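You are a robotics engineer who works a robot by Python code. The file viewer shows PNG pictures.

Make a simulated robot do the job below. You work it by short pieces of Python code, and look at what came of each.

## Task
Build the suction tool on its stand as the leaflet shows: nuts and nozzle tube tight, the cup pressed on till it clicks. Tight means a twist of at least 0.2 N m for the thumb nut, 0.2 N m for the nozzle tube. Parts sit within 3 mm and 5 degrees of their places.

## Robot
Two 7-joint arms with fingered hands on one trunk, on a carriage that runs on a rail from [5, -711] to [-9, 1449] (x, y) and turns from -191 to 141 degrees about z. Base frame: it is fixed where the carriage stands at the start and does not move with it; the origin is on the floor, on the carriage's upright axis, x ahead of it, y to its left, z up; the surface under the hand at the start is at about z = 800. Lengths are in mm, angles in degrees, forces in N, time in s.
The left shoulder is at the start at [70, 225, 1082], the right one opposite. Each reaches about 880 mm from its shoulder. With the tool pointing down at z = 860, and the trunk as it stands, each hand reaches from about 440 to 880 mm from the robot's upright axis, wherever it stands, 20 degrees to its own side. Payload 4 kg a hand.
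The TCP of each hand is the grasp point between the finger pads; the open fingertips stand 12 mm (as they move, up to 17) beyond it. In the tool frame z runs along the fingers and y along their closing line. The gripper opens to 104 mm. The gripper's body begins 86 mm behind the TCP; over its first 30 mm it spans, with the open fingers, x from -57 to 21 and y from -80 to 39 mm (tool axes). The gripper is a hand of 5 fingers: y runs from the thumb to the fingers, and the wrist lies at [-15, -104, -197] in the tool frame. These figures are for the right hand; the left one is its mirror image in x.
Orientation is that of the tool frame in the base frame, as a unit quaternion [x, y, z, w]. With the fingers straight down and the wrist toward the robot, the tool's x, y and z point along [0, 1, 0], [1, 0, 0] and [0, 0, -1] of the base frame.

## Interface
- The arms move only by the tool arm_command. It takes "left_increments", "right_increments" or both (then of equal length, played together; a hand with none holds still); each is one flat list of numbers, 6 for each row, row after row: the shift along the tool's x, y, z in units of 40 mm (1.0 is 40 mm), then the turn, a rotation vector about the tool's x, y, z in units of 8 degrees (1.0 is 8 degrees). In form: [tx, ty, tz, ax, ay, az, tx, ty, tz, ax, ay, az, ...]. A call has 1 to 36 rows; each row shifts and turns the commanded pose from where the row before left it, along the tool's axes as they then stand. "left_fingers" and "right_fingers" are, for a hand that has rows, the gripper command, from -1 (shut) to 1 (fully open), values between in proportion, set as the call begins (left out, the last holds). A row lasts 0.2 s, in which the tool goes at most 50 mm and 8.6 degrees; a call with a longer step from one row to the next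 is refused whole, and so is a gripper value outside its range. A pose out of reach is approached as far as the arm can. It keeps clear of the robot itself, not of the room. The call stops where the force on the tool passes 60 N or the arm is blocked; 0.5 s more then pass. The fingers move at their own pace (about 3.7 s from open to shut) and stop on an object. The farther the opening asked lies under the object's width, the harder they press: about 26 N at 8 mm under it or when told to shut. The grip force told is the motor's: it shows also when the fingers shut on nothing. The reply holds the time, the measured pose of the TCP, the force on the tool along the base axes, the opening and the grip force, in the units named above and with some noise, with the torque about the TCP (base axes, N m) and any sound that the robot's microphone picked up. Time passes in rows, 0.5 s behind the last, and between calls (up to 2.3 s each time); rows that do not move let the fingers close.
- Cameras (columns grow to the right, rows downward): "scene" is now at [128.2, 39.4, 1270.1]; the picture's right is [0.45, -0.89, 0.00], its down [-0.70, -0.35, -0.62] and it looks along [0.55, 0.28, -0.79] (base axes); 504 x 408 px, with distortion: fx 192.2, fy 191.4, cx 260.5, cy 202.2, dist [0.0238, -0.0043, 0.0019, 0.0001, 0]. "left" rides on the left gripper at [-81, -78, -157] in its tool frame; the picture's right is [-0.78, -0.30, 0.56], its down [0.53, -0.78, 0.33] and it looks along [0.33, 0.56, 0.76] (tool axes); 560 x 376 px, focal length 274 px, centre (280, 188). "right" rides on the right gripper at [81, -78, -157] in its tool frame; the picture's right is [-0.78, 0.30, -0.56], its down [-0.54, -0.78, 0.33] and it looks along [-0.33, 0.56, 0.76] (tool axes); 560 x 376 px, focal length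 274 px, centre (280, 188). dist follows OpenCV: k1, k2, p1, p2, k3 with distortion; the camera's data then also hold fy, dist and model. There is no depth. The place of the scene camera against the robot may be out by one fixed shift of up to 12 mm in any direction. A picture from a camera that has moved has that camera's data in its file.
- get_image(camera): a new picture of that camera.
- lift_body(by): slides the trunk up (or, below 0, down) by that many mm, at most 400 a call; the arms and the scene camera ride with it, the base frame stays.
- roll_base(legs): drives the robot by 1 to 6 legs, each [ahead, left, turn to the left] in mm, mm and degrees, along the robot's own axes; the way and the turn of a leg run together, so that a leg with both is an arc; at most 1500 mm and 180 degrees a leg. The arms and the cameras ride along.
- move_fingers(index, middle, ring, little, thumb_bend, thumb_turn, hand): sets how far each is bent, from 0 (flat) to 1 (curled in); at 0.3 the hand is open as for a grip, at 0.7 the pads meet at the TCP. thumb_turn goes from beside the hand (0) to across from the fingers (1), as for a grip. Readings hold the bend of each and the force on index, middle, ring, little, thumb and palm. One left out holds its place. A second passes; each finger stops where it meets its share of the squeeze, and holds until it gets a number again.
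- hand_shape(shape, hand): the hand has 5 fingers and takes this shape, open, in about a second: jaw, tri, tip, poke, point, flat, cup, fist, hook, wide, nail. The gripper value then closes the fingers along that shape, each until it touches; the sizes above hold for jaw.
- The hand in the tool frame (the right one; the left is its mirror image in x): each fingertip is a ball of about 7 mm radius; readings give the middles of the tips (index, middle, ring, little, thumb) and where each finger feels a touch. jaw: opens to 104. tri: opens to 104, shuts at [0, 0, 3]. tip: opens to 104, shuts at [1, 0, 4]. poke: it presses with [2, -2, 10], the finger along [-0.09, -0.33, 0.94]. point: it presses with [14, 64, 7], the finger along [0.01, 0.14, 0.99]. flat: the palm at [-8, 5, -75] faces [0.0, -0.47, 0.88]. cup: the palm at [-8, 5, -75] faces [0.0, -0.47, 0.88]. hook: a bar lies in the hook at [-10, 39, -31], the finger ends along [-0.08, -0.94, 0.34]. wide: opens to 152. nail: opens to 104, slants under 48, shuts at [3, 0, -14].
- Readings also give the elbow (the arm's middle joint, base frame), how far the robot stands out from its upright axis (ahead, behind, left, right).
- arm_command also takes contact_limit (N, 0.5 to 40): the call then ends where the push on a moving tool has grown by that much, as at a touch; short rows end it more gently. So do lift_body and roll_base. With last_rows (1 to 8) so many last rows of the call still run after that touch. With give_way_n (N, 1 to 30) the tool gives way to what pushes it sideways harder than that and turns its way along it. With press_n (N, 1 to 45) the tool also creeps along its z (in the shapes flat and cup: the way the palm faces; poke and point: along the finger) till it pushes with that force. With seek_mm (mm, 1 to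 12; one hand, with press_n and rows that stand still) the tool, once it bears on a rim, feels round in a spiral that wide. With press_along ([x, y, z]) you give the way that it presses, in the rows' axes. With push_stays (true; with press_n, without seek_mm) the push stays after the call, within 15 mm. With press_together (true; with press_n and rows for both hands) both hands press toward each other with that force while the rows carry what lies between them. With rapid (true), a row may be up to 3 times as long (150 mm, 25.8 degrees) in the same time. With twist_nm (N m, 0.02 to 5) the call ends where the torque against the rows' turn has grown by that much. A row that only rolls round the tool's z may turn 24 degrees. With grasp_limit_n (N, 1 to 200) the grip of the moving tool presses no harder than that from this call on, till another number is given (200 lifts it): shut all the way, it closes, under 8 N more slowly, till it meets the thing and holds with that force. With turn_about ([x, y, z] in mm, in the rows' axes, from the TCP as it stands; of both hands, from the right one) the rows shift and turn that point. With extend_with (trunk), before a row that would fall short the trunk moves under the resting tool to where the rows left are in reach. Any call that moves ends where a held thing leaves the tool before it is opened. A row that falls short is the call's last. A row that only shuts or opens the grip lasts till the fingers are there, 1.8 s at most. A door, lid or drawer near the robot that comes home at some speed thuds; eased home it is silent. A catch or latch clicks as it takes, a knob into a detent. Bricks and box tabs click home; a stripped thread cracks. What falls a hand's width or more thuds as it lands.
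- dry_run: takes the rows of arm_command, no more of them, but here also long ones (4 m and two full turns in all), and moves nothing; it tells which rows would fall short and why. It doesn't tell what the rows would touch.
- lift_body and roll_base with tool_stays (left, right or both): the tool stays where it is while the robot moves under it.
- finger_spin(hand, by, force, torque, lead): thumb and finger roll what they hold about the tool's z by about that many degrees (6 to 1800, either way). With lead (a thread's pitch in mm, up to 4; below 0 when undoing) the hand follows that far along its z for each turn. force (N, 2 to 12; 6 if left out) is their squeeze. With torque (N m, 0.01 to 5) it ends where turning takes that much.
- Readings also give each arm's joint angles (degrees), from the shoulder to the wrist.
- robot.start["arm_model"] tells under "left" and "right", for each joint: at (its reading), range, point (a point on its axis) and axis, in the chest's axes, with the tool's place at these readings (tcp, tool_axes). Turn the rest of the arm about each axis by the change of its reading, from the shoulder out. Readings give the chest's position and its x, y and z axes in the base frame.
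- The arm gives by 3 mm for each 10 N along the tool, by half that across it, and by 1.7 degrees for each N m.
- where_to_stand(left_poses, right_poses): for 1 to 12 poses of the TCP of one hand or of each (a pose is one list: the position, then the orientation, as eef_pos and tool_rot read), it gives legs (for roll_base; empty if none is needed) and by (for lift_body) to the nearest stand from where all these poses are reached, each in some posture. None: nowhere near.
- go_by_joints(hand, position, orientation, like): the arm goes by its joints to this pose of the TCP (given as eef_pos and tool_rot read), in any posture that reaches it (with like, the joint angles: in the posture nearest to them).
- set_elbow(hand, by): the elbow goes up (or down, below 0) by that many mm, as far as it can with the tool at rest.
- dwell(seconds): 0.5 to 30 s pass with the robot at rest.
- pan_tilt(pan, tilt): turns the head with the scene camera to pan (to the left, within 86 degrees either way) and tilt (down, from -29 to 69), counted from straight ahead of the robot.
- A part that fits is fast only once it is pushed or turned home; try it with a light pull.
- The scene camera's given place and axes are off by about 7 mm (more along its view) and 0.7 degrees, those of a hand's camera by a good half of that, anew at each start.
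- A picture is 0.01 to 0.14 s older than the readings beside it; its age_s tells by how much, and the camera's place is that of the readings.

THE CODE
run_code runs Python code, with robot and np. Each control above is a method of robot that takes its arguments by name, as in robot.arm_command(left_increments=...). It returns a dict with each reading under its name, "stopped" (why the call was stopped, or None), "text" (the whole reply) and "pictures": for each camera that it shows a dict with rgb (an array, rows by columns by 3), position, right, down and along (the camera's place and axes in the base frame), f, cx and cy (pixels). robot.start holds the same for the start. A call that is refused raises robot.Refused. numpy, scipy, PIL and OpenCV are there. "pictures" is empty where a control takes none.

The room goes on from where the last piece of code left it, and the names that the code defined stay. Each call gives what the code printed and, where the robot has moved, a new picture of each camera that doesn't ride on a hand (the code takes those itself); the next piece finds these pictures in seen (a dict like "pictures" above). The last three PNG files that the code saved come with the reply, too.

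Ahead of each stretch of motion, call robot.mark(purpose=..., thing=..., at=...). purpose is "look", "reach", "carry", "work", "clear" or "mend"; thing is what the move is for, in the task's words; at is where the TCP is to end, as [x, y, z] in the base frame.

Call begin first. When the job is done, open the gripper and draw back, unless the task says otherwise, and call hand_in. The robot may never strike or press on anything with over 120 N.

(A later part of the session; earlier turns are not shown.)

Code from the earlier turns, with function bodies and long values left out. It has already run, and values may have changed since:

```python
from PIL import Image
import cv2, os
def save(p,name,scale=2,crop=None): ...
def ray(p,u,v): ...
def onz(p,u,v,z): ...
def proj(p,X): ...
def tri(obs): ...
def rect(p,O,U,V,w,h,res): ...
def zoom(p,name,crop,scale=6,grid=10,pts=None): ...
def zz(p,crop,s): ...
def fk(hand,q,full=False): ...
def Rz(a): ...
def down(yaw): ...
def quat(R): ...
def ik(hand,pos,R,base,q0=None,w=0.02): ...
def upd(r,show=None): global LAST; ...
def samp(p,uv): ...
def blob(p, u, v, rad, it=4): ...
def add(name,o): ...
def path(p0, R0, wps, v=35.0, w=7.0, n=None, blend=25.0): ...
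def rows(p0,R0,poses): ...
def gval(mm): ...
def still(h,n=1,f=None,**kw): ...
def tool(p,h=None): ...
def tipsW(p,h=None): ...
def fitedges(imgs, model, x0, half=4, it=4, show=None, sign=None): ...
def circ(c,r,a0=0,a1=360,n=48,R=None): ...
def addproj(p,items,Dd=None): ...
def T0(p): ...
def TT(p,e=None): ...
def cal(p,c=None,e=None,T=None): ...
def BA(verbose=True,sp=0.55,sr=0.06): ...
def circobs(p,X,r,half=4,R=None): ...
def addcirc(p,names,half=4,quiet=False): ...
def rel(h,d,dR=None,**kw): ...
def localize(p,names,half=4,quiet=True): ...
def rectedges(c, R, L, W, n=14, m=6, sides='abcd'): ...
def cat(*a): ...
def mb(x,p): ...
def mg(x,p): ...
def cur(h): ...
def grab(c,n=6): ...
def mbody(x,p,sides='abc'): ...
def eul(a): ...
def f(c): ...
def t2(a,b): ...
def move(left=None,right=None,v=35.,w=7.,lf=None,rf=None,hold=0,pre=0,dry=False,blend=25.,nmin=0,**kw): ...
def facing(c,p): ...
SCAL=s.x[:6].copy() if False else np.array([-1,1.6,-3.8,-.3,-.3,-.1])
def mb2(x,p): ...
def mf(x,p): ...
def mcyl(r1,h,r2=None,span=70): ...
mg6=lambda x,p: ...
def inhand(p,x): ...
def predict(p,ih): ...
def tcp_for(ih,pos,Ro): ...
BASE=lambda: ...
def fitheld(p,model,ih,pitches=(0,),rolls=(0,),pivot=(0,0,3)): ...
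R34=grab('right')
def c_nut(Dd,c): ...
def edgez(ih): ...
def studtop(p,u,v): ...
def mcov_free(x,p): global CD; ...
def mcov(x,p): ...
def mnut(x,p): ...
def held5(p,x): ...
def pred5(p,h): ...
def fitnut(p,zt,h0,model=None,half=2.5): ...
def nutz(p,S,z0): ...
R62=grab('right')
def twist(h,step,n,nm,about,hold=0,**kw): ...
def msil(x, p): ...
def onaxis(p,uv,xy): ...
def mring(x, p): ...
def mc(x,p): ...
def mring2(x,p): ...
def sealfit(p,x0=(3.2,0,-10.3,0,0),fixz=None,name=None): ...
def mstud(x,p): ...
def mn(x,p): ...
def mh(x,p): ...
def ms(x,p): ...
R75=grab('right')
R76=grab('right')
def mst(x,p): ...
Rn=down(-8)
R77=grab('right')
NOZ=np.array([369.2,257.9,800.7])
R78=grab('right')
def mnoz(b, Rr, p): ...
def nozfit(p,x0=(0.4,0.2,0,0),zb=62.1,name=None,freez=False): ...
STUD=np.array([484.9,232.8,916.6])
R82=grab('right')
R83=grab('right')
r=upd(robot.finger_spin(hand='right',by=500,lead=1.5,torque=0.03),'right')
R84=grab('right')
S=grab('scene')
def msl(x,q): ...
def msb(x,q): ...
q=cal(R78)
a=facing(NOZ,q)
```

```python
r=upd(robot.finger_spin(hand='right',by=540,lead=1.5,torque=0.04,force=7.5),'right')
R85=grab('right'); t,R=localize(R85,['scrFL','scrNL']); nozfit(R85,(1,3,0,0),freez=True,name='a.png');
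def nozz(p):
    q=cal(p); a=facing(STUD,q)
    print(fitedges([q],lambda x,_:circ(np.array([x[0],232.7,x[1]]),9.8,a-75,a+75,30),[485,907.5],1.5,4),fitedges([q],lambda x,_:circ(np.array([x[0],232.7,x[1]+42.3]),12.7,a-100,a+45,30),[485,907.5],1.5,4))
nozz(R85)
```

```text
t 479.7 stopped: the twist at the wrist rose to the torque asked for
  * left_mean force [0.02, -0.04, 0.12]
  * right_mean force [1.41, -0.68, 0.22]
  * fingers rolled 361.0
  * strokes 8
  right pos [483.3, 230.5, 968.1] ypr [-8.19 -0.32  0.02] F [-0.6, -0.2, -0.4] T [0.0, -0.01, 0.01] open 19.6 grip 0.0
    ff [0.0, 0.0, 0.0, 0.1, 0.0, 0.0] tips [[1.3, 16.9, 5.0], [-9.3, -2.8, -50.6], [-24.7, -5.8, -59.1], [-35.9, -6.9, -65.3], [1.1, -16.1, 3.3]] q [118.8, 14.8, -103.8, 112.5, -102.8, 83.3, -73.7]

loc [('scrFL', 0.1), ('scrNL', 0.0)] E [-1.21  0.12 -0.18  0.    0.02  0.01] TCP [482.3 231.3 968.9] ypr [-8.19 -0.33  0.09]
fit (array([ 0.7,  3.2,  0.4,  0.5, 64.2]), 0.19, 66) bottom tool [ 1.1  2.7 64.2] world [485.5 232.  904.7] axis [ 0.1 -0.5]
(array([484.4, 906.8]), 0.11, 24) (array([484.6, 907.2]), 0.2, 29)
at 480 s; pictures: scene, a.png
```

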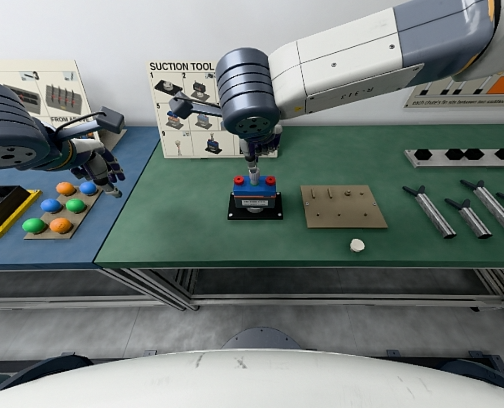

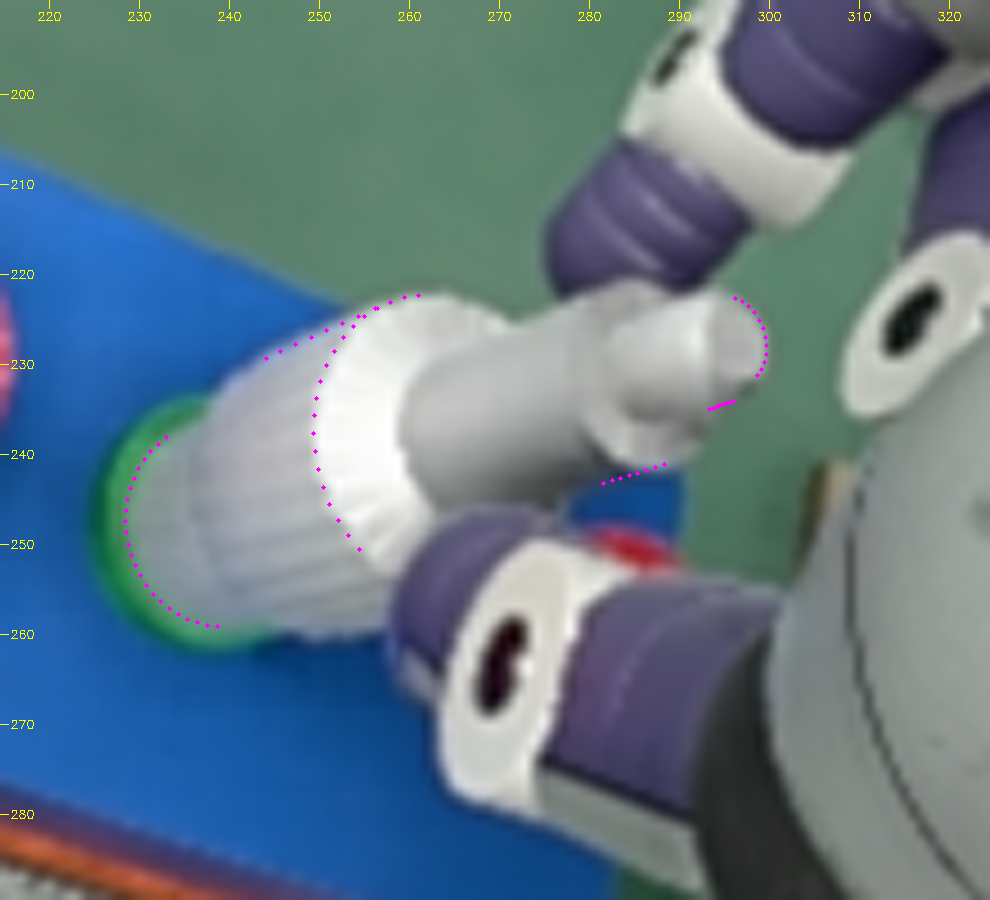

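```python
AX=np.array([484.9,232.4])
robot.mark(purpose='reach',thing='nozzle tube',at=[485,232.4,944.5])
move(right=[(np.r_[AX+[-1,-0.5],985],Rn),(np.r_[AX,1006],Rn)],v=18,rf=30,blend=5)
upd(robot.hand_shape(shape='tri',hand='right'),'right')
move(right=[(np.r_[AX,958],Rn)],v=14,rf=38,grasp_limit_n=200)
R86=grab('right'); t,R=localize(R86,['scrFL','scrNL']); zoom(R86,'a.png',(200,140,380,340),5); print(R.T@(np.r_[AX,941]-t))
```

```text
t 480.9 stopped: None
  * right joints allow a turn about the tool's z of [300.0, -70.0]
  right pos [485.2, 233.3, 1004.6] ypr [-8.19  0.16 -0.01] F [-0.6, -0.2, -0.1] T [0.03, 0.0, -0.01] open 30.2 grip 0.0
    ff [0.0, 0.0, 0.1, 0.0, 0.0, 0.0] tips [[0.3, 22.0, 3.9], [-7.8, -4.1, -46.6], [-25.3, -8.4, -57.0], [-37.0, -7.7, -61.5], [0.3, -23.0, 2.9]] q [121.3, 15.2, -100.7, 109.6, -98.4, 85.1, -78.2]
t 481.8 stopped: None
  right pos [485.3, 233.4, 1004.5] ypr [-8.19  0.25  0.06] F [0.2, -0.5, -0.3] T [-0.01, 0.03, 0.02] open 99.6 grip 0.1
    ff [0.0, 0.0, 0.0, 0.1, 0.1, 0.1] tips [[7.2, 57.2, 3.0], [-7.9, 53.3, 4.4], [-25.3, -8.4, -57.0], [-37.0, -7.7, -61.5], [0.1, -58.9, 2.3]] q [121.3, 15.2, -100.7, 109.6, -98.4, 85.1, -78.2]
t 483.4 stopped: None
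  * right joints allow a turn about the tool's z of [300.0, -70.0]
  right pos [486.5, 231.0, 957.3] ypr [-8.19  0.25  0.06] F [-0.3, 0.1, 0.0] T [0.0, 0.01, 0.0] open 35.9 grip 0.1
    ff [0.0, 0.0, 0.1, 0.1, 0.1, 0.0] tips [[9.1, 22.3, 2.4], [-9.1, 23.7, 3.5], [-25.3, -8.4, -57.0], [-37.0, -7.7, -61.5], [0.3, -22.8, 1.9]] q [117.4, 14.7, -104.2, 112.2, -103.9, 82.9, -73.7]

loc [('scrFL', 0.0), ('scrNL', 0.1)] E [-0.73  0.11 -0.02  0.    0.01  0.  ] TCP [485.3 231.3 957.9] ypr [-8.22  0.2   0.11]
[ 1.  -0.5 16.9]
at 483 s; pictures: scene, a.png
```

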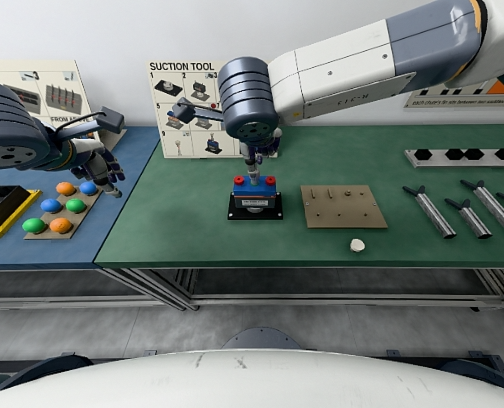

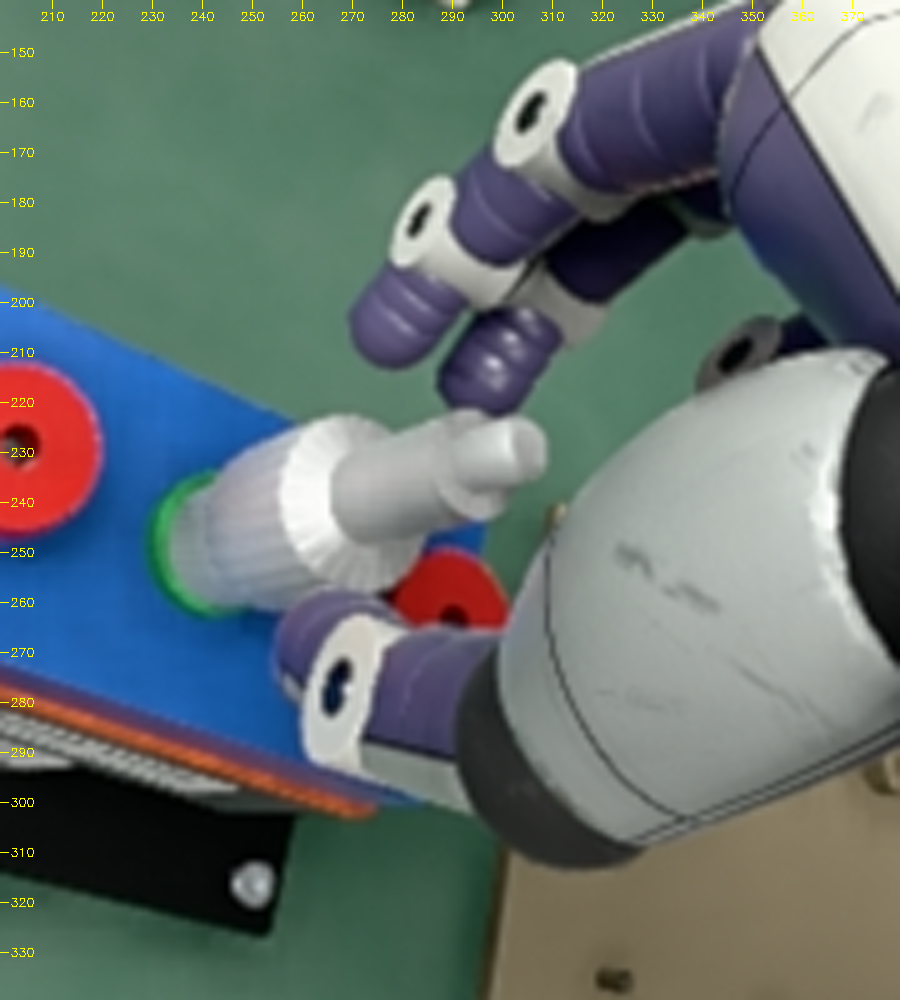

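```python
r=rel('right',[0,1.0,-14],v=5,contact_limit=4)
if not r['stopped']:
    robot.mark(purpose='work',thing='nozzle tube',at=[485,232.4,944])
    still('right',3,f=0,grasp_limit_n=200)
R87=grab('right'); t,R=localize(R87,['scrFL','scrNL']); zoom(R87,'a.png',(200,140,380,340),5); print(R.T@(np.r_[AX,941]-t))
```

```text
t 484.5 stopped: None
  * right joints allow a turn about the tool's z of [300.0, -70.0]
  right pos [485.5, 234.5, 945.1] ypr [-8.19  0.33  0.14] F [-0.7, 0.2, 0.8] T [0.0, 0.0, 0.02] open 38.7 grip 0.0
    ff [0.1, 0.0, 0.0, 0.0, 0.1, 0.1] tips [[8.7, 26.1, 4.4], [-9.2, 25.9, 4.3], [-25.6, -6.7, -54.5], [-36.3, -7.8, -61.7], [0.5, -26.9, 3.3]] q [116.2, 14.0, -105.2, 112.4, -105.4, 82.4, -72.5]
t 486.6 stopped: None
  * left_mean force [-0.01, -0.06, -0.13]
  * right_mean force [-0.25, 0.65, 0.42]
  * right_touch [[5.6, 9.5, 3.8], [-7.8, 10.8, 3.2], None, None, [-0.6, -12.7, 3.0]]
  * right joints allow a turn about the tool's z of [300.0, -70.0]
  right pos [485.3, 234.9, 944.9] ypr [-8.19  0.25  0.06] F [-0.6, 1.8, 1.8] T [-0.01, 0.0, 0.01] open 18.8 grip 18.0
    ff [6.2, 9.3, 0.0, 0.1, 17.1, 0.0] tips [[9.0, 14.3, 2.9], [-9.0, 16.1, 2.3], [-24.8, -7.0, -63.6], [-36.2, -8.1, -68.8], [1.9, -18.1, 3.7]] q [116.1, 14.0, -105.2, 112.4, -105.4, 82.4, -72.4]

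loc [('scrFL', 0.1), ('scrNL', 0.1)] E [ 0.02 -0.47 -0.03 -0.01  0.    0.  ] TCP [485.  233.7 944.9] ypr [-8.16  0.25  0.06]
[-1.3  0.1  3.9]
at 487 s; pictures: scene, a.png
```

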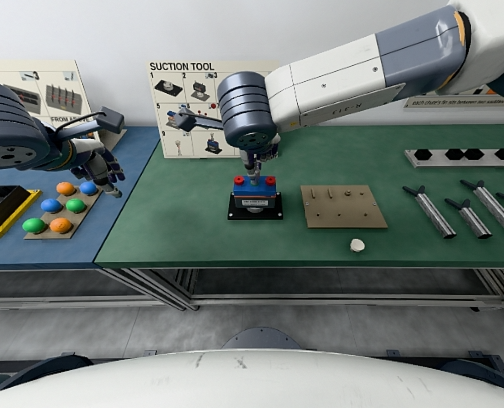

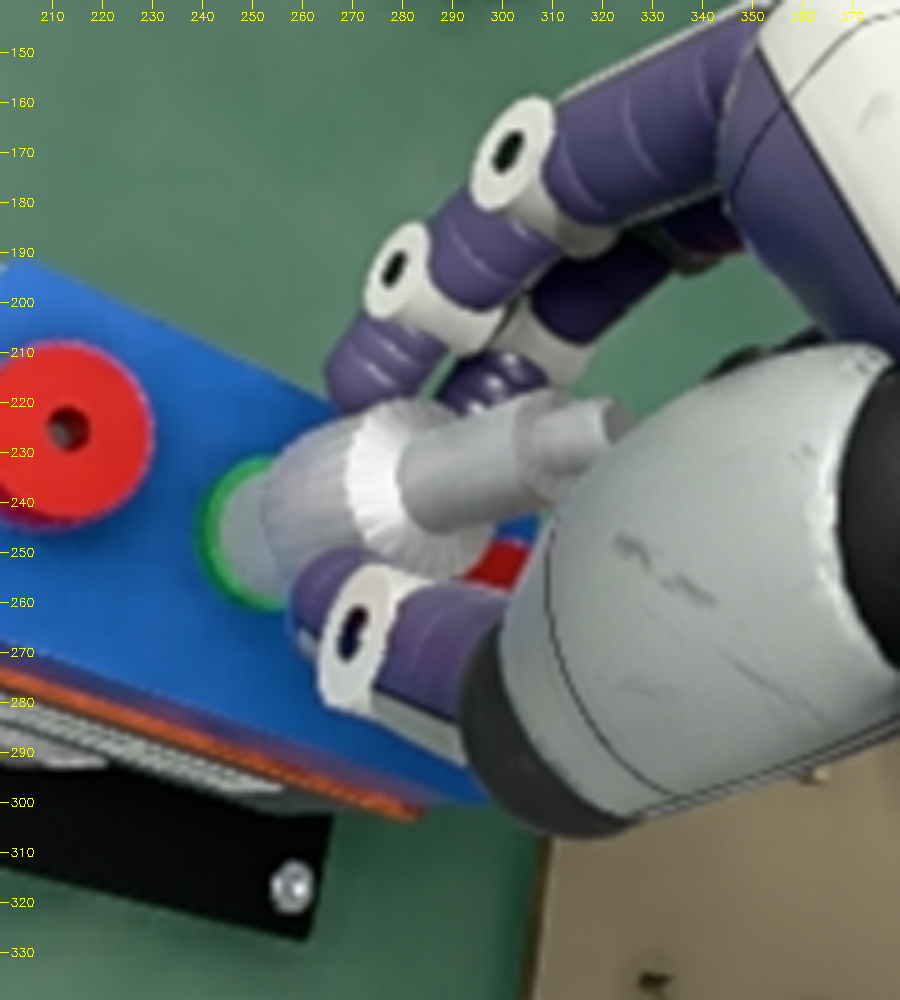

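```python
twist('right',3,30,0.26,[-0.9,0,0],hold=0)
R88=grab('right'); save(R88,'a.png',2)
```

```text
t 491.6 stopped: stopped in row 13 (right hand): the torque grew by the amount asked; the commanded pose is now the measured one
  * right_touch [[5.6, 9.4, 2.9], [-7.6, 10.8, 4.5], None, None, [-1.5, -12.6, 2.5]]
  * right joints allow a turn about the tool's z of [260.0, -110.0]
  * stopped in row 13 (right hand) the torque grew by the amount asked; the commanded pose is now the measured one
  right pos [485.8, 234.6, 944.8] ypr [-41.69  -0.15   0.06] F [-1.6, 0.8, -0.5] T [-0.01, 0.02, 0.21] open 17.1 grip 26.5
    ff [15.4, 12.5, 0.0, 0.1, 22.7, 0.1] tips [[7.8, 13.9, 4.2], [-11.1, 14.2, 2.9], [-25.0, -4.3, -65.8], [-36.5, -5.3, -70.8], [-1.3, -17.0, 1.9]] q [115.7, 3.9, -105.5, 101.0, -93.7, 98.7, -46.5]
at 492 s; pictures: scene, a.png
```

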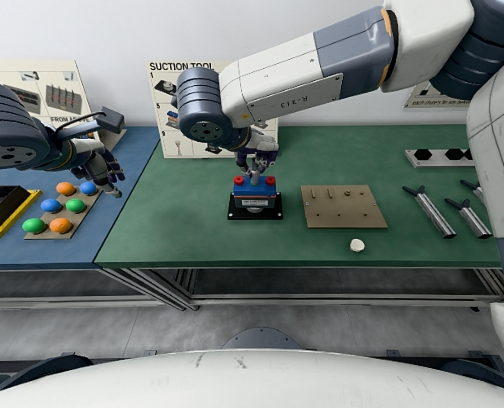

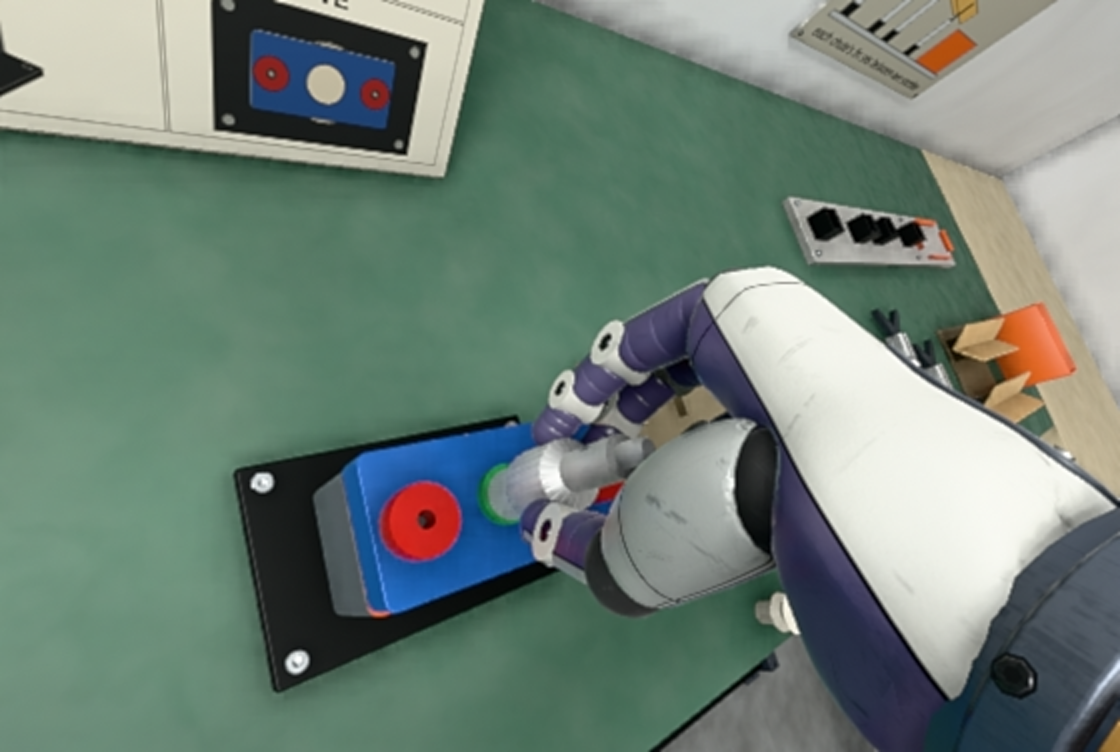

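```python
twist('right',2,4,0.09,[-1.2,0,0],hold=0)
R89=grab('right'); t,R=localize(R89,['scrFL','scrNL']); save(R89,'a.png',2)
print(fitedges([cal(R89)],mn,[484.2,273.8],2,4))
```

```text
t 492.9 stopped: stopped in row 4 (right hand): the torque grew by the amount asked; the commanded pose is now the measured one
  * right_touch [[5.2, 9.8, 3.2], [-8.4, 10.9, 3.8], None, None, [-1.3, -12.1, 2.2]]
  * right joints allow a turn about the tool's z of [260.0, -110.0]
  * stopped in row 4 (right hand) the torque grew by the amount asked; the commanded pose is now the measured one
  right pos [485.9, 234.8, 944.8] ypr [-47.44  -0.36  -0.02] F [-1.1, 0.3, 0.3] T [0.0, -0.01, 0.26] open 16.4 grip 26.0
    ff [15.0, 12.4, 0.0, 0.0, 22.9, 0.1] tips [[7.8, 13.9, 4.2], [-11.1, 14.7, 2.4], [-25.0, -4.3, -65.8], [-36.5, -5.3, -70.8], [-1.3, -17.0, 1.9]] q [115.3, 2.4, -105.5, 98.5, -91.4, 101.0, -42.6]

loc [('scrFL', 0.1), ('scrNL', 0.0)] E [-0.3  -0.1  -0.02 -0.    0.01  0.  ] TCP [485.6 234.  944.8] ypr [-47.45  -0.33   0.12]
(array([484.5, 273.3]), 0.32, 56)
at 493 s; pictures: scene, a.png
```

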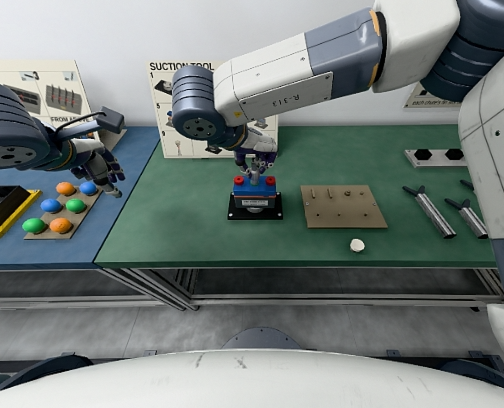

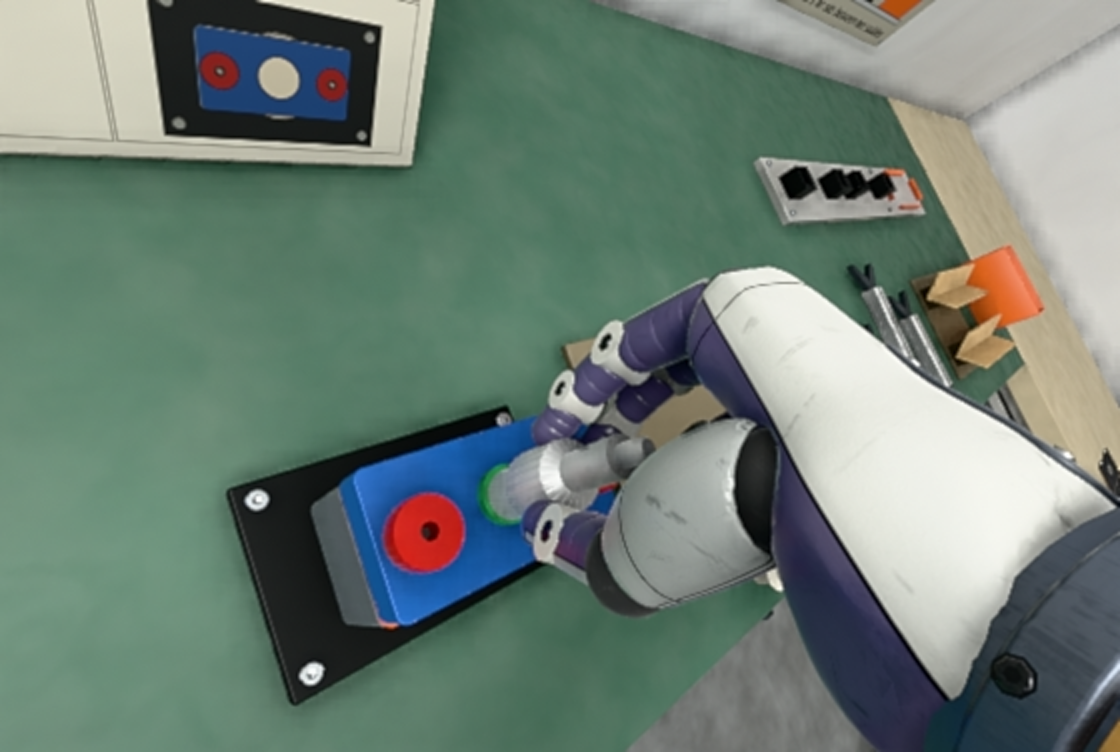

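```python
S=grab('scene')
f=fitedges([cal(R62),cal(R34),cal(S,SCAL)],lambda x,q:circ(np.array(x[:3]),x[3]),[344,-22,830,16],3,6); print(f)
CUP=f[0][:3]
def prof(p,c,zs,rmax=22):
    q=cal(p); d=q['position']-c; u=np.array([-d[1],d[0],0]); u/=np.linalg.norm(u)
    rs=np.arange(-rmax,rmax,.1); G=np.array([[np.r_[c[:2],z]+r*u for r in rs] for z in zs]); uv=proj(q,G.reshape(-1,3)).reshape(len(zs),-1,2)
    return np.clip(samp(q,uv),0,255).astype(np.uint8)
zs=np.arange(845,790,-.1)
im=np.hstack([prof(p,CUP,zs) for p in (R34,R62,R77,R88)]).copy()
for z in range(795,845,5):
    y=int((845-z)*10); cv2.line(im,(0,y),(15,y),(255,255,0),1); cv2.putText(im,str(z),(18,y+4),0,.45,(255,255,0),1)
for k in range(4):
    for r in range(-20,21,5): cv2.line(im,(k*440+220+r*10,540),(k*440+220+r*10,550),(255,255,0),1)
Image.fromarray(im).save('a.png')
for p in (R34,R62,R77,R88):
    d=cal(p)['position']-CUP; print(np.degrees(np.arctan2(d[2],np.hypot(*d[:2]))))
for yaw in (-80,-90,-100,-110,-120,-135):
    print(yaw,ik('right',np.r_[CUP[:2],822],down(yaw),BASE(),[112.3,18.8,-120.2,138.6,-92.6,96.6,-0.5]))
    move(right=[(np.r_[AX,1005],down(-47)),(np.r_[CUP[:2]+[30,40],930],down(yaw+10)),(np.r_[CUP[:2],870],down(yaw)),(np.r_[CUP[:2],818],down(yaw))],dry=True)
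```

```text
(array([343.9, -22.7, 830.4,  15.7]), 0.2, 117)
21.500508329201317
42.575840806307504
31.71090183974719
34.43970070735622
-80 (array([ 111.8,   35.6, -128.3,  139.2,  -97.8,   97.4,   -0.8]), np.float64(0.09437550297268), np.float64(4.779349323618504))
14 rows; every row is in reach
-90 (array([ 111.6,   35. , -127.7,  135.8,  -91.5,   97.1,    5.2]), np.float64(0.0597075971990287), np.float64(8.163125356549415))
14 rows; every row is in reach
-100 (array([ 111.1,   35.1, -127. ,  132.5,  -85.9,   96.9,   10.7]), np.float64(0.037136429815844585), np.float64(11.497696495561257))
14 rows; every row is in reach
-110 (array([ 110.3,   35.8, -126.1,  129.3,  -80.8,   96.9,   16.1]), np.float64(0.02376481145373926), np.float64(14.703971368628345))
15 rows; every row is in reach
-120 (array([ 109.3,   37. , -125. ,  126.3,  -76.3,   96.8,   21.6]), np.float64(0.017199252819282276), np.float64(17.712188644627986))
16 rows; every row is in reach
-135 (array([ 107.3,   39.7, -122.9,  122.3,  -70.5,   96.6,   30. ]), np.float64(0.01467488126083693), np.float64(18.432946113088832))
18 rows; every row is in reach
at 493 s; pictures: scene, a.png
```

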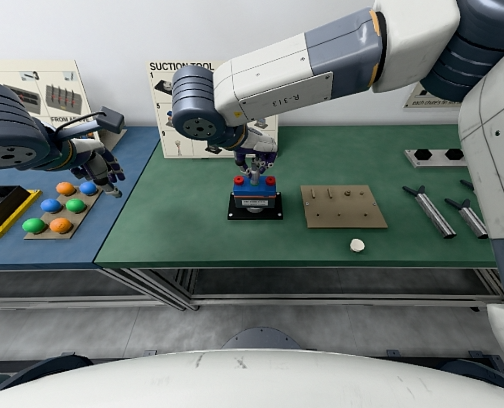

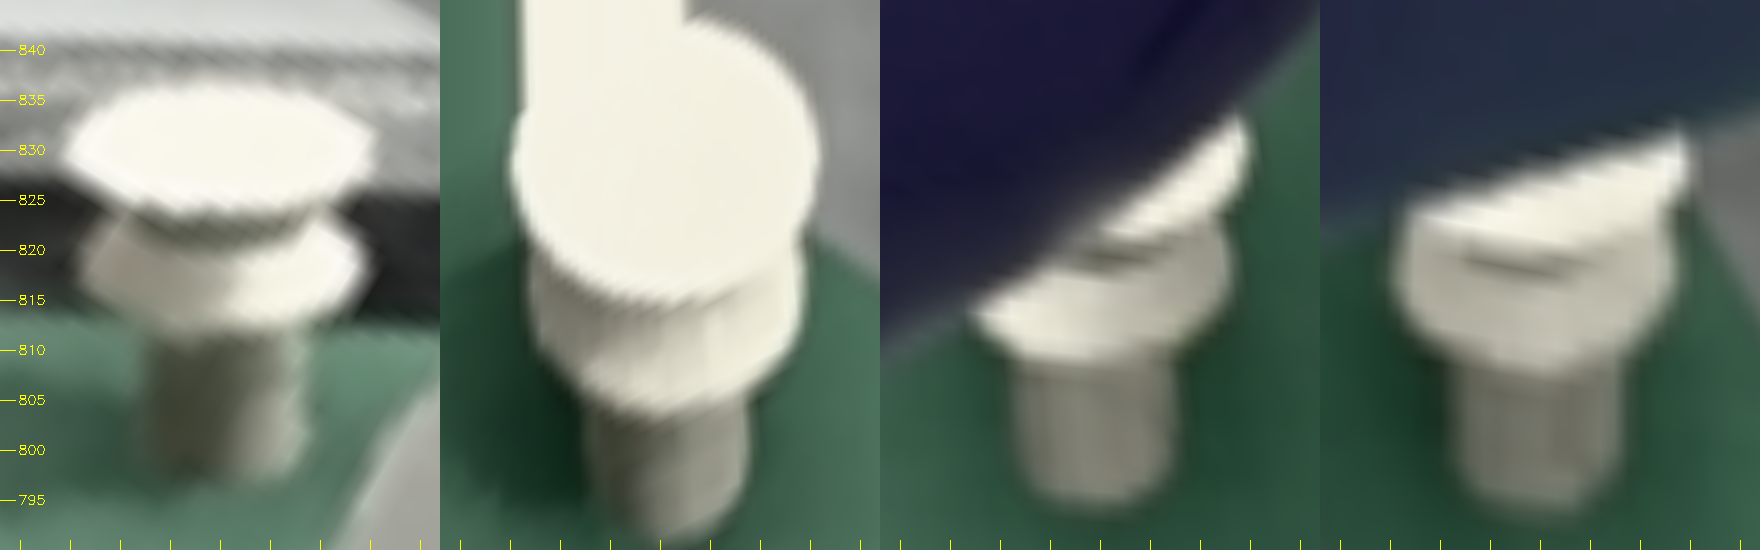

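```python
robot.mark(purpose='clear',thing='nozzle tube',at=[485,232.4,1008])
move(right=[(np.r_[AX,1008],down(-47))],v=22,rf=44,pre=1)
R90=grab('right'); localize(R90,['scrFL','scrNL','scrFR'])
Rc=down(-95)
robot.mark(purpose='reach',thing='cup',at=[343.9,-22.7,827.2])
move(right=[(np.array([455,185,1008.]),down(-56)),(np.r_[CUP[:2]+[8,14],890],down(-92)),(np.r_[CUP[:2],850],Rc)],v=32)
R91=grab('right'); save(R91,'a.png',2); save(R90,'b.png',2)
```

```text
t 495.2 stopped: None
  * right joints allow a turn about the tool's z of [260.0, -110.0]
  right pos [487.3, 228.5, 1006.9] ypr [-47.44   0.04  -0.11] F [0.0, 0.6, 0.5] T [-0.03, 0.02, -0.01] open 44.7 grip 0.0
    ff [0.0, 0.0, 0.0, 0.1, 0.1, 0.1] tips [[9.0, 29.1, 4.6], [-9.2, 27.6, 3.8], [-23.5, -7.5, -55.1], [-36.3, -8.5, -61.7], [0.0, -29.9, 3.7]] q [123.2, 3.5, -104.1, 95.8, -84.6, 102.0, -48.4]

loc [('scrFL', 0.2), ('scrNL', 0.1), ('scrFR', 0.4)] E [-1.1   1.25  0.11  0.02  0.02 -0.02] TCP [ 486.2  229.9 1007.6] ypr [-47.52   0.1   -0.1 ]
t 498.1 stopped: None
  * right joints allow a turn about the tool's z of [200.0, -20.0]
  right pos [343.9, -22.1, 847.9] ypr [-94.81   0.12   0.11] F [-0.3, 0.5, 0.4] T [0.0, -0.02, 0.02] open 44.7 grip 0.1
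    ff [0.0, 0.0, 0.1, 0.1, 0.1, 0.1] tips [[9.0, 29.1, 4.6], [-9.2, 27.6, 3.8], [-23.5, -7.5, -55.1], [-36.3, -8.5, -61.7], [0.0, -29.9, 3.7]] q [118.1, 34.6, -128.4, 135.3, -83.8, 95.8, 5.8]
at 498 s; pictures: scene, a.png, b.png
```

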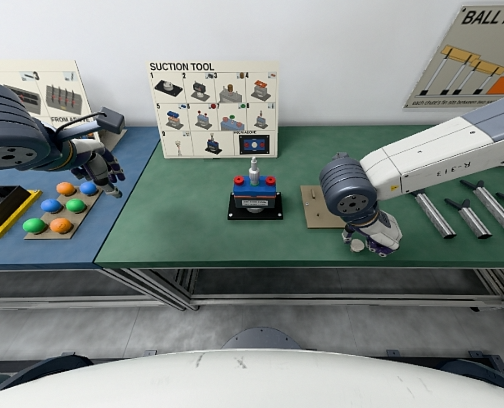

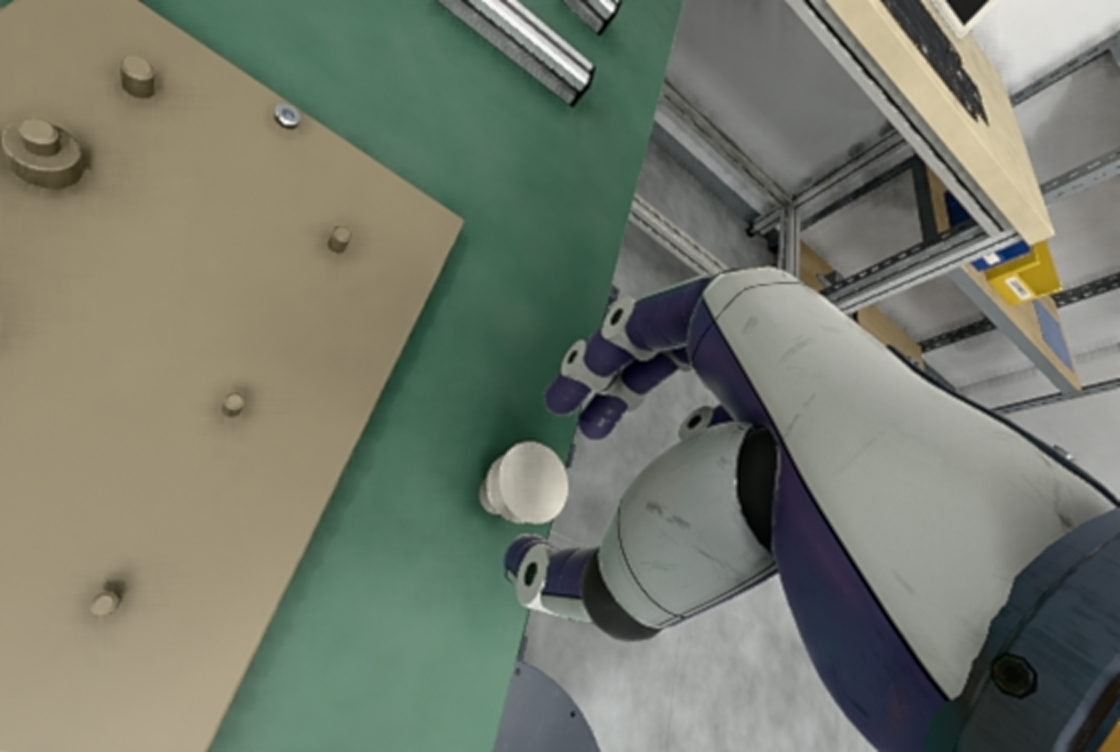

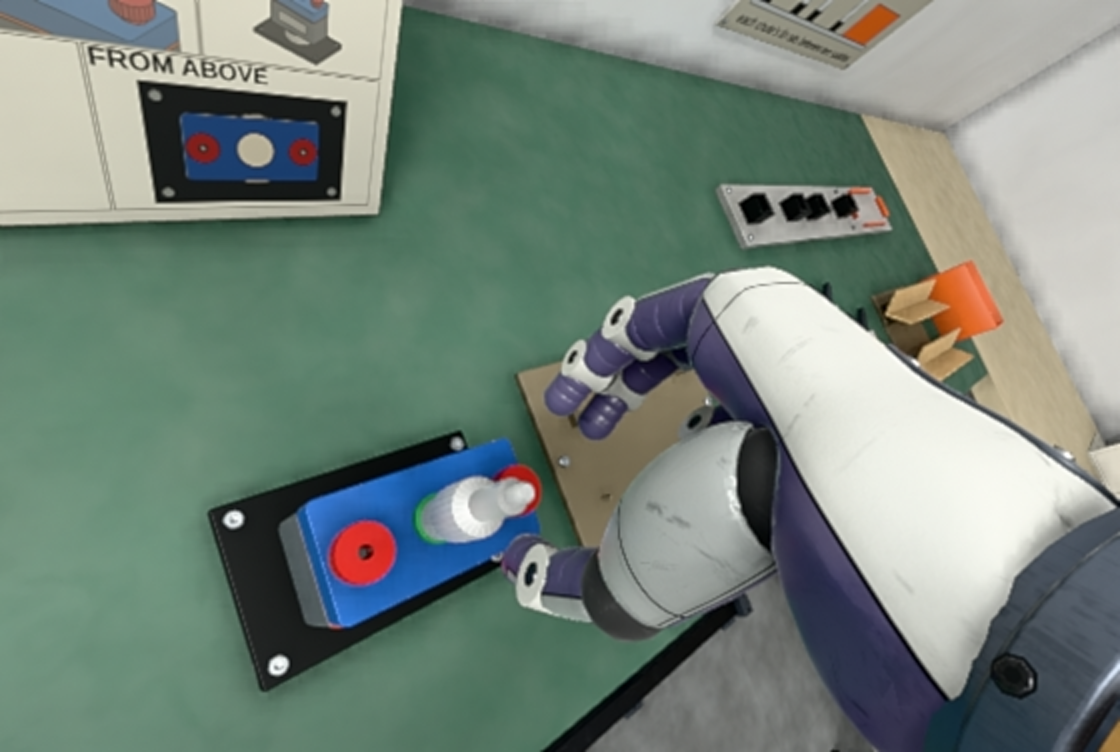

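```python
f=fitedges([cal(R91),cal(R62),cal(R34)],lambda x,q:circ(np.array(x[:3]),x[3]),[344,-22.7,830.4,15.7],3,6); print(f)
f=fitedges([cal(R91)],lambda x,q:circ(np.array([x[0],x[1],830.2]),x[2]),[344,-22.7,15.7],3,6); print(f)
t,R=TT(R91); c=np.r_[f[0][:2],830.2]; print(t,R.T@(c-t))
a=facing(c,cal(R91))
pts=np.vstack([circ(c,f[0][2])[0],circ(np.r_[c[:2],817.3],14,a-80,a+80,24)[0],circ(np.r_[c[:2],800.7],8.2,a-70,a+70,16)[0]])
zoom(cal(R91),'a.png',(232,212,294,270),14,pts=pts)
```

```text
(array([343.8, -23.2, 830.2,  15.5]), 0.29, 126)
(array([343.7, -23.4,  15.3]), 0.1, 46)
[344.1 -22.  848.7] [-0.3  1.5 18.5]
at 498 s; pictures: a.png
```

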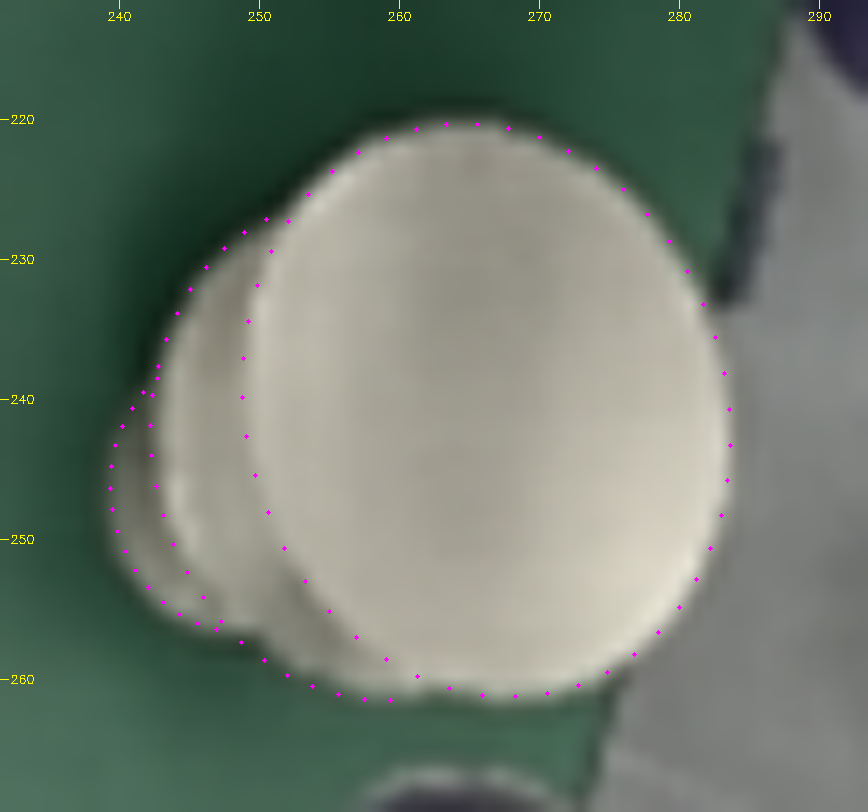

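```python
CUP=np.array([343.7,-23.3,830.2])
move(right=[(np.r_[CUP[:2],826.0],Rc)],v=12)
R92=grab('right')
f=fitedges([cal(R92)],lambda x,q:circ(np.array([x[0],x[1],830.2]),x[2]),[343.7,-23.3,15.4],3,6); print(f)
t,R=TT(R92); c=np.r_[f[0][:2],830.2]; print(t,R.T@(c-t)); zoom(R92,'a.png',(200,140,380,340),5)
```

```text
t 499.1 stopped: None
  * right joints allow a turn about the tool's z of [200.0, -20.0]
  right pos [342.9, -23.5, 827.6] ypr [-95.16   0.11  -0.01] F [0.3, 0.5, -0.1] T [0.01, 0.03, -0.02] open 44.7 grip 0.0
    ff [0.0, 0.1, 0.0, 0.0, 0.0, 0.0] tips [[9.0, 29.1, 4.6], [-9.2, 27.6, 3.8], [-23.5, -7.5, -55.1], [-36.3, -8.5, -61.7], [0.0, -29.9, 3.7]] q [115.0, 33.9, -130.0, 134.9, -86.9, 94.4, 7.8]
(array([344.4, -23.7,  15.3]), 0.11, 48)
[342.9 -23.7 827.8] [ 1.6 -0.1 -2.3]
at 499 s; pictures: scene, a.png
```

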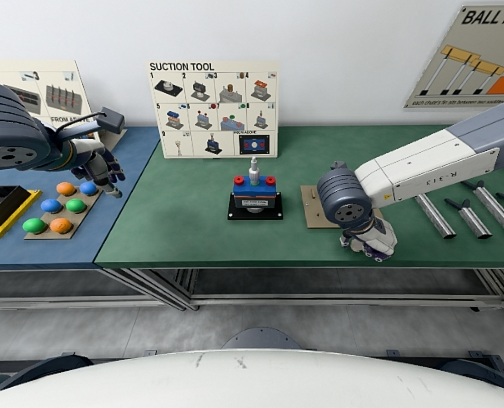

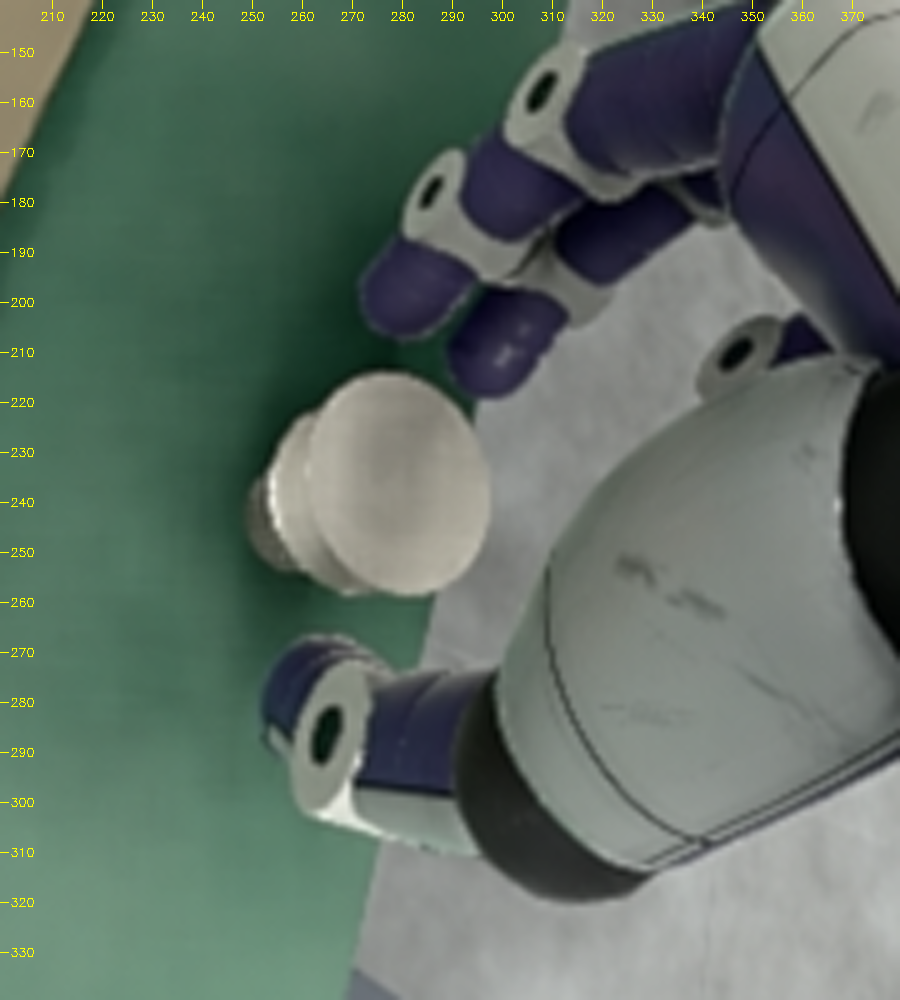

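```python
rel('right',[1.2,0,-1.5],rf=0,hold=3,grasp_limit_n=7.9)
R93=grab('right'); zoom(R93,'a.png',(200,140,380,340),5)
```

```text
t 500.4 stopped: None
  * left_mean force [0.03, 0.27, -0.41]
  * right_mean force [0.13, 0.09, 0.1]
  * right_touch [[7.2, 10.5, 1.9], [-7.3, 8.3, 6.4], None, None, [-0.6, -15.0, 1.6]]
  * right joints allow a turn about the tool's z of [200.0, -20.0]
  right pos [344.6, -24.2, 827.2] ypr [-95.16   0.12   0.11] F [-0.8, 0.2, -0.2] T [0.01, 0.01, 0.01] open 15.3 grip 6.9
    ff [1.4, 1.0, 0.0, 0.0, 2.2, 0.0] tips [[8.8, 13.7, 4.8], [-9.5, 12.7, 4.5], [-23.5, -7.5, -55.1], [-36.3, -8.5, -61.7], [0.5, -19.8, 2.9]] q [115.0, 34.1, -130.2, 134.7, -87.1, 94.3, 7.5]
at 500 s; pictures: scene, a.png
```

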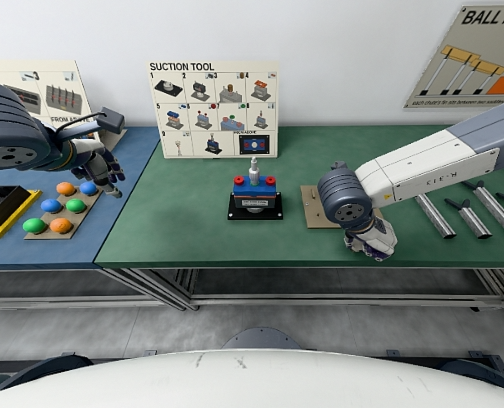

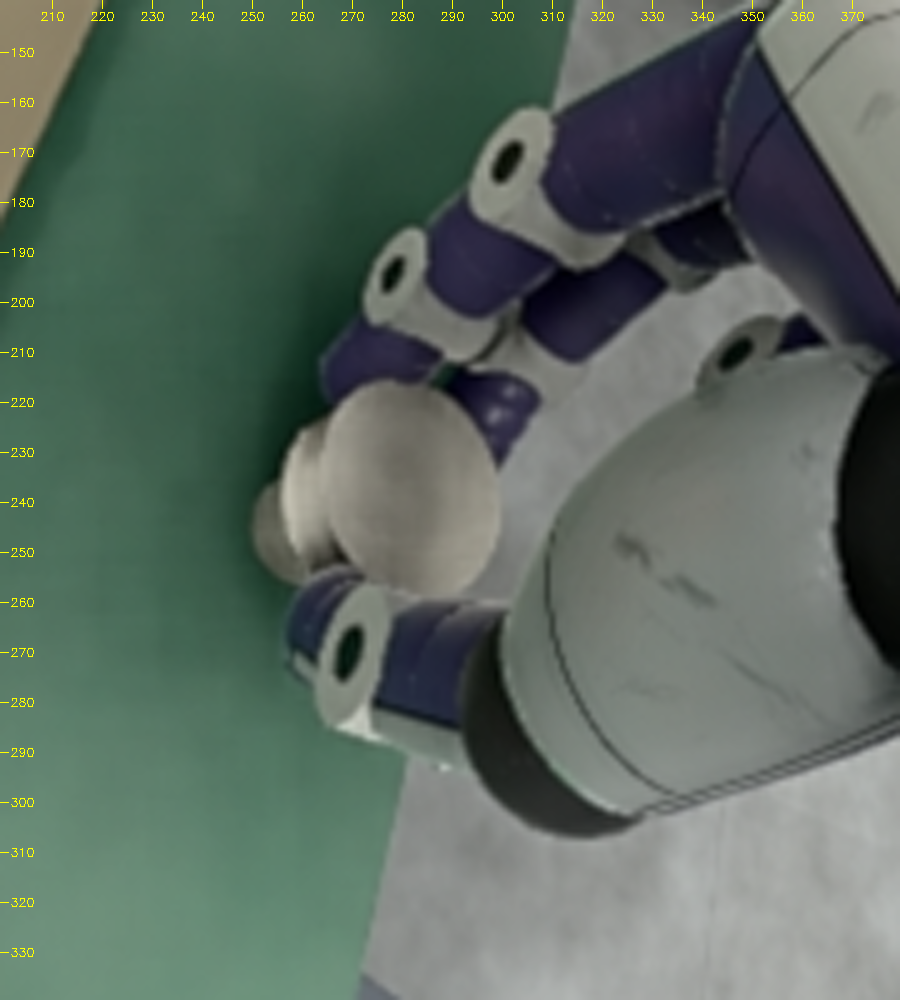

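```python
def cupfit(p,x0=(0,-1,-3,0,0),name=None,fixz=False):
    t,R=TT(p); q=cal(p)
    def pose(x):
        Rt=eul([0,x[3],x[4]]); c=np.array([x[0],x[1],x0[2] if fixz else x[2]]); ax=-(R@Rt[:,2]); e1=np.array([1.,0,0])-ax*ax[0]; e1/=np.linalg.norm(e1)
        return t+R@c,np.c_[e1,np.cross(ax,e1),ax],c+Rt@[0,0,29.5]
    def full(x):
        c,A,_=pose(x); a=facing(t,q)
        return cat(circ(c,15.3,n=60,R=A),circ(c-12.9*A[:,2],13.5,a-70,a+70,24,R=A),circ(c-29.5*A[:,2],8.1,a-60,a+60,20,R=A))
    uv=proj(q,full(x0)[0]); keep=~((uv[:,1]>251)&(uv[:,0]>257)&(uv[:,0]<275))&~((uv[:,1]>255)&(uv[:,0]>257))
    def m(x,_):
        P,T=full(x); return P[keep],T[keep]
    r=fitedges([q],m,list(x0),3,6)
    if name: zoom(q,name,(235,200,315,275),12,pts=m(r[0],q)[0])
    c,A,bt=pose(r[0]); print('fit',r,'bottom tool',bt,'world',t+R@bt,'axis',np.degrees(A[:2,2]))
    return r[0],A,bt
cupfit(R92,(1.6,0,-2.3,0,0)); x,A,bt=cupfit(R93,name='b.png')
b,An,_=nozfit(R90,(0.8,-2.7,0,0),zb=101.5); TIP=b+An[:,2]*81.8; print('tip',TIP)
b,An,_=nozfit(R86,(1,-.5,0,0),zb=51.8); print('tip',b+An[:,2]*81.8)
if max(abs(x[3]),abs(x[4]))<6:
    Rk=down(-25)
    robot.mark(purpose='carry',thing='cup',at=[485,232.4,1008])
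    p,R=cur('right')
    tgt=np.r_[AX,988+7]-Rk@bt
    move(right=[(p+[0,0,45],Rc),(np.array([440,170,1035.]),down(-40)),(tgt+[-8,-10,10],Rk),(tgt,Rk)],v=26,rf=0,grasp_limit_n=18)
    R94=grab('right'); localize(R94,['scrFL','scrNL']); x,A,bt=cupfit(R94,tuple(x),name='a.png'); save(R94,'c.png',2)
```

```text
fit (array([ 1.7, -0.2, -2.6,  0.3,  0.7]), 0.1, 82) bottom tool [ 1.9 -0.6 26.9] world [344.8 -23.2 801. ] axis [-0.4 -0.7]
fit (array([ 0.5, -0.7, -4.1,  0.8,  3.3]), 0.1, 73) bottom tool [ 0.9 -2.4 25.3] world [345.2 -22.1 802.6] axis [-1.3 -3.3]
fit (array([ 0.3, -3. ,  0.3, -0.1]), 0.2, 106) bottom tool [  0.9  -2.9 101.5] world [484.7 232.7 906.1] axis [-0.2 -0.2]
tip [484.4 232.4 987.9]
fit (array([ 1.3, -0.8, -0.2, -0.6]), 0.2, 88) bottom tool [ 1.2 -0.3 51.8] world [485.  232.6 906.1] axis [-0.4  0.1]
tip [484.4 232.8 987.9]
t 504.4 stopped: None
  * right_touch [[8.9, 12.1, 1.6], [-6.9, 8.9, 3.4], None, None, [-0.1, -13.2, 0.5]]
  * right joints allow a turn about the tool's z of [290.0, -90.0]
  right pos [485.3, 234.4, 1016.5] ypr [-24.75  -0.07  -0.32] F [0.4, 0.7, -0.9] T [0.03, 0.03, -0.01] open 12.1 grip 17.8
    ff [11.3, 7.6, 0.0, 0.0, 19.3, 0.1] tips [[10.0, 14.0, 4.7], [-9.5, 12.7, 4.5], [-25.5, -4.0, -65.4], [-37.2, -5.1, -70.5], [0.2, -15.6, 3.2]] q [125.8, 8.8, -103.8, 103.6, -90.7, 91.1, -65.6]

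loc [('scrFL', 0.1), ('scrNL', 0.0)] E [-0.23  1.07 -0.1   0.02  0.01  0.01] TCP [ 485.6  234.8 1016.6] ypr [-24.78  -0.06  -0.29]
fit (array([ 0.6,  1. , -4.9,  1.4,  4.2]), 0.1, 71) bottom tool [ 1.3 -1.2 24.6] world [485.1 236.4 992.1] axis [ 3.3 -2.8]
at 504 s; pictures: scene, b.png, a.png, c.png
```

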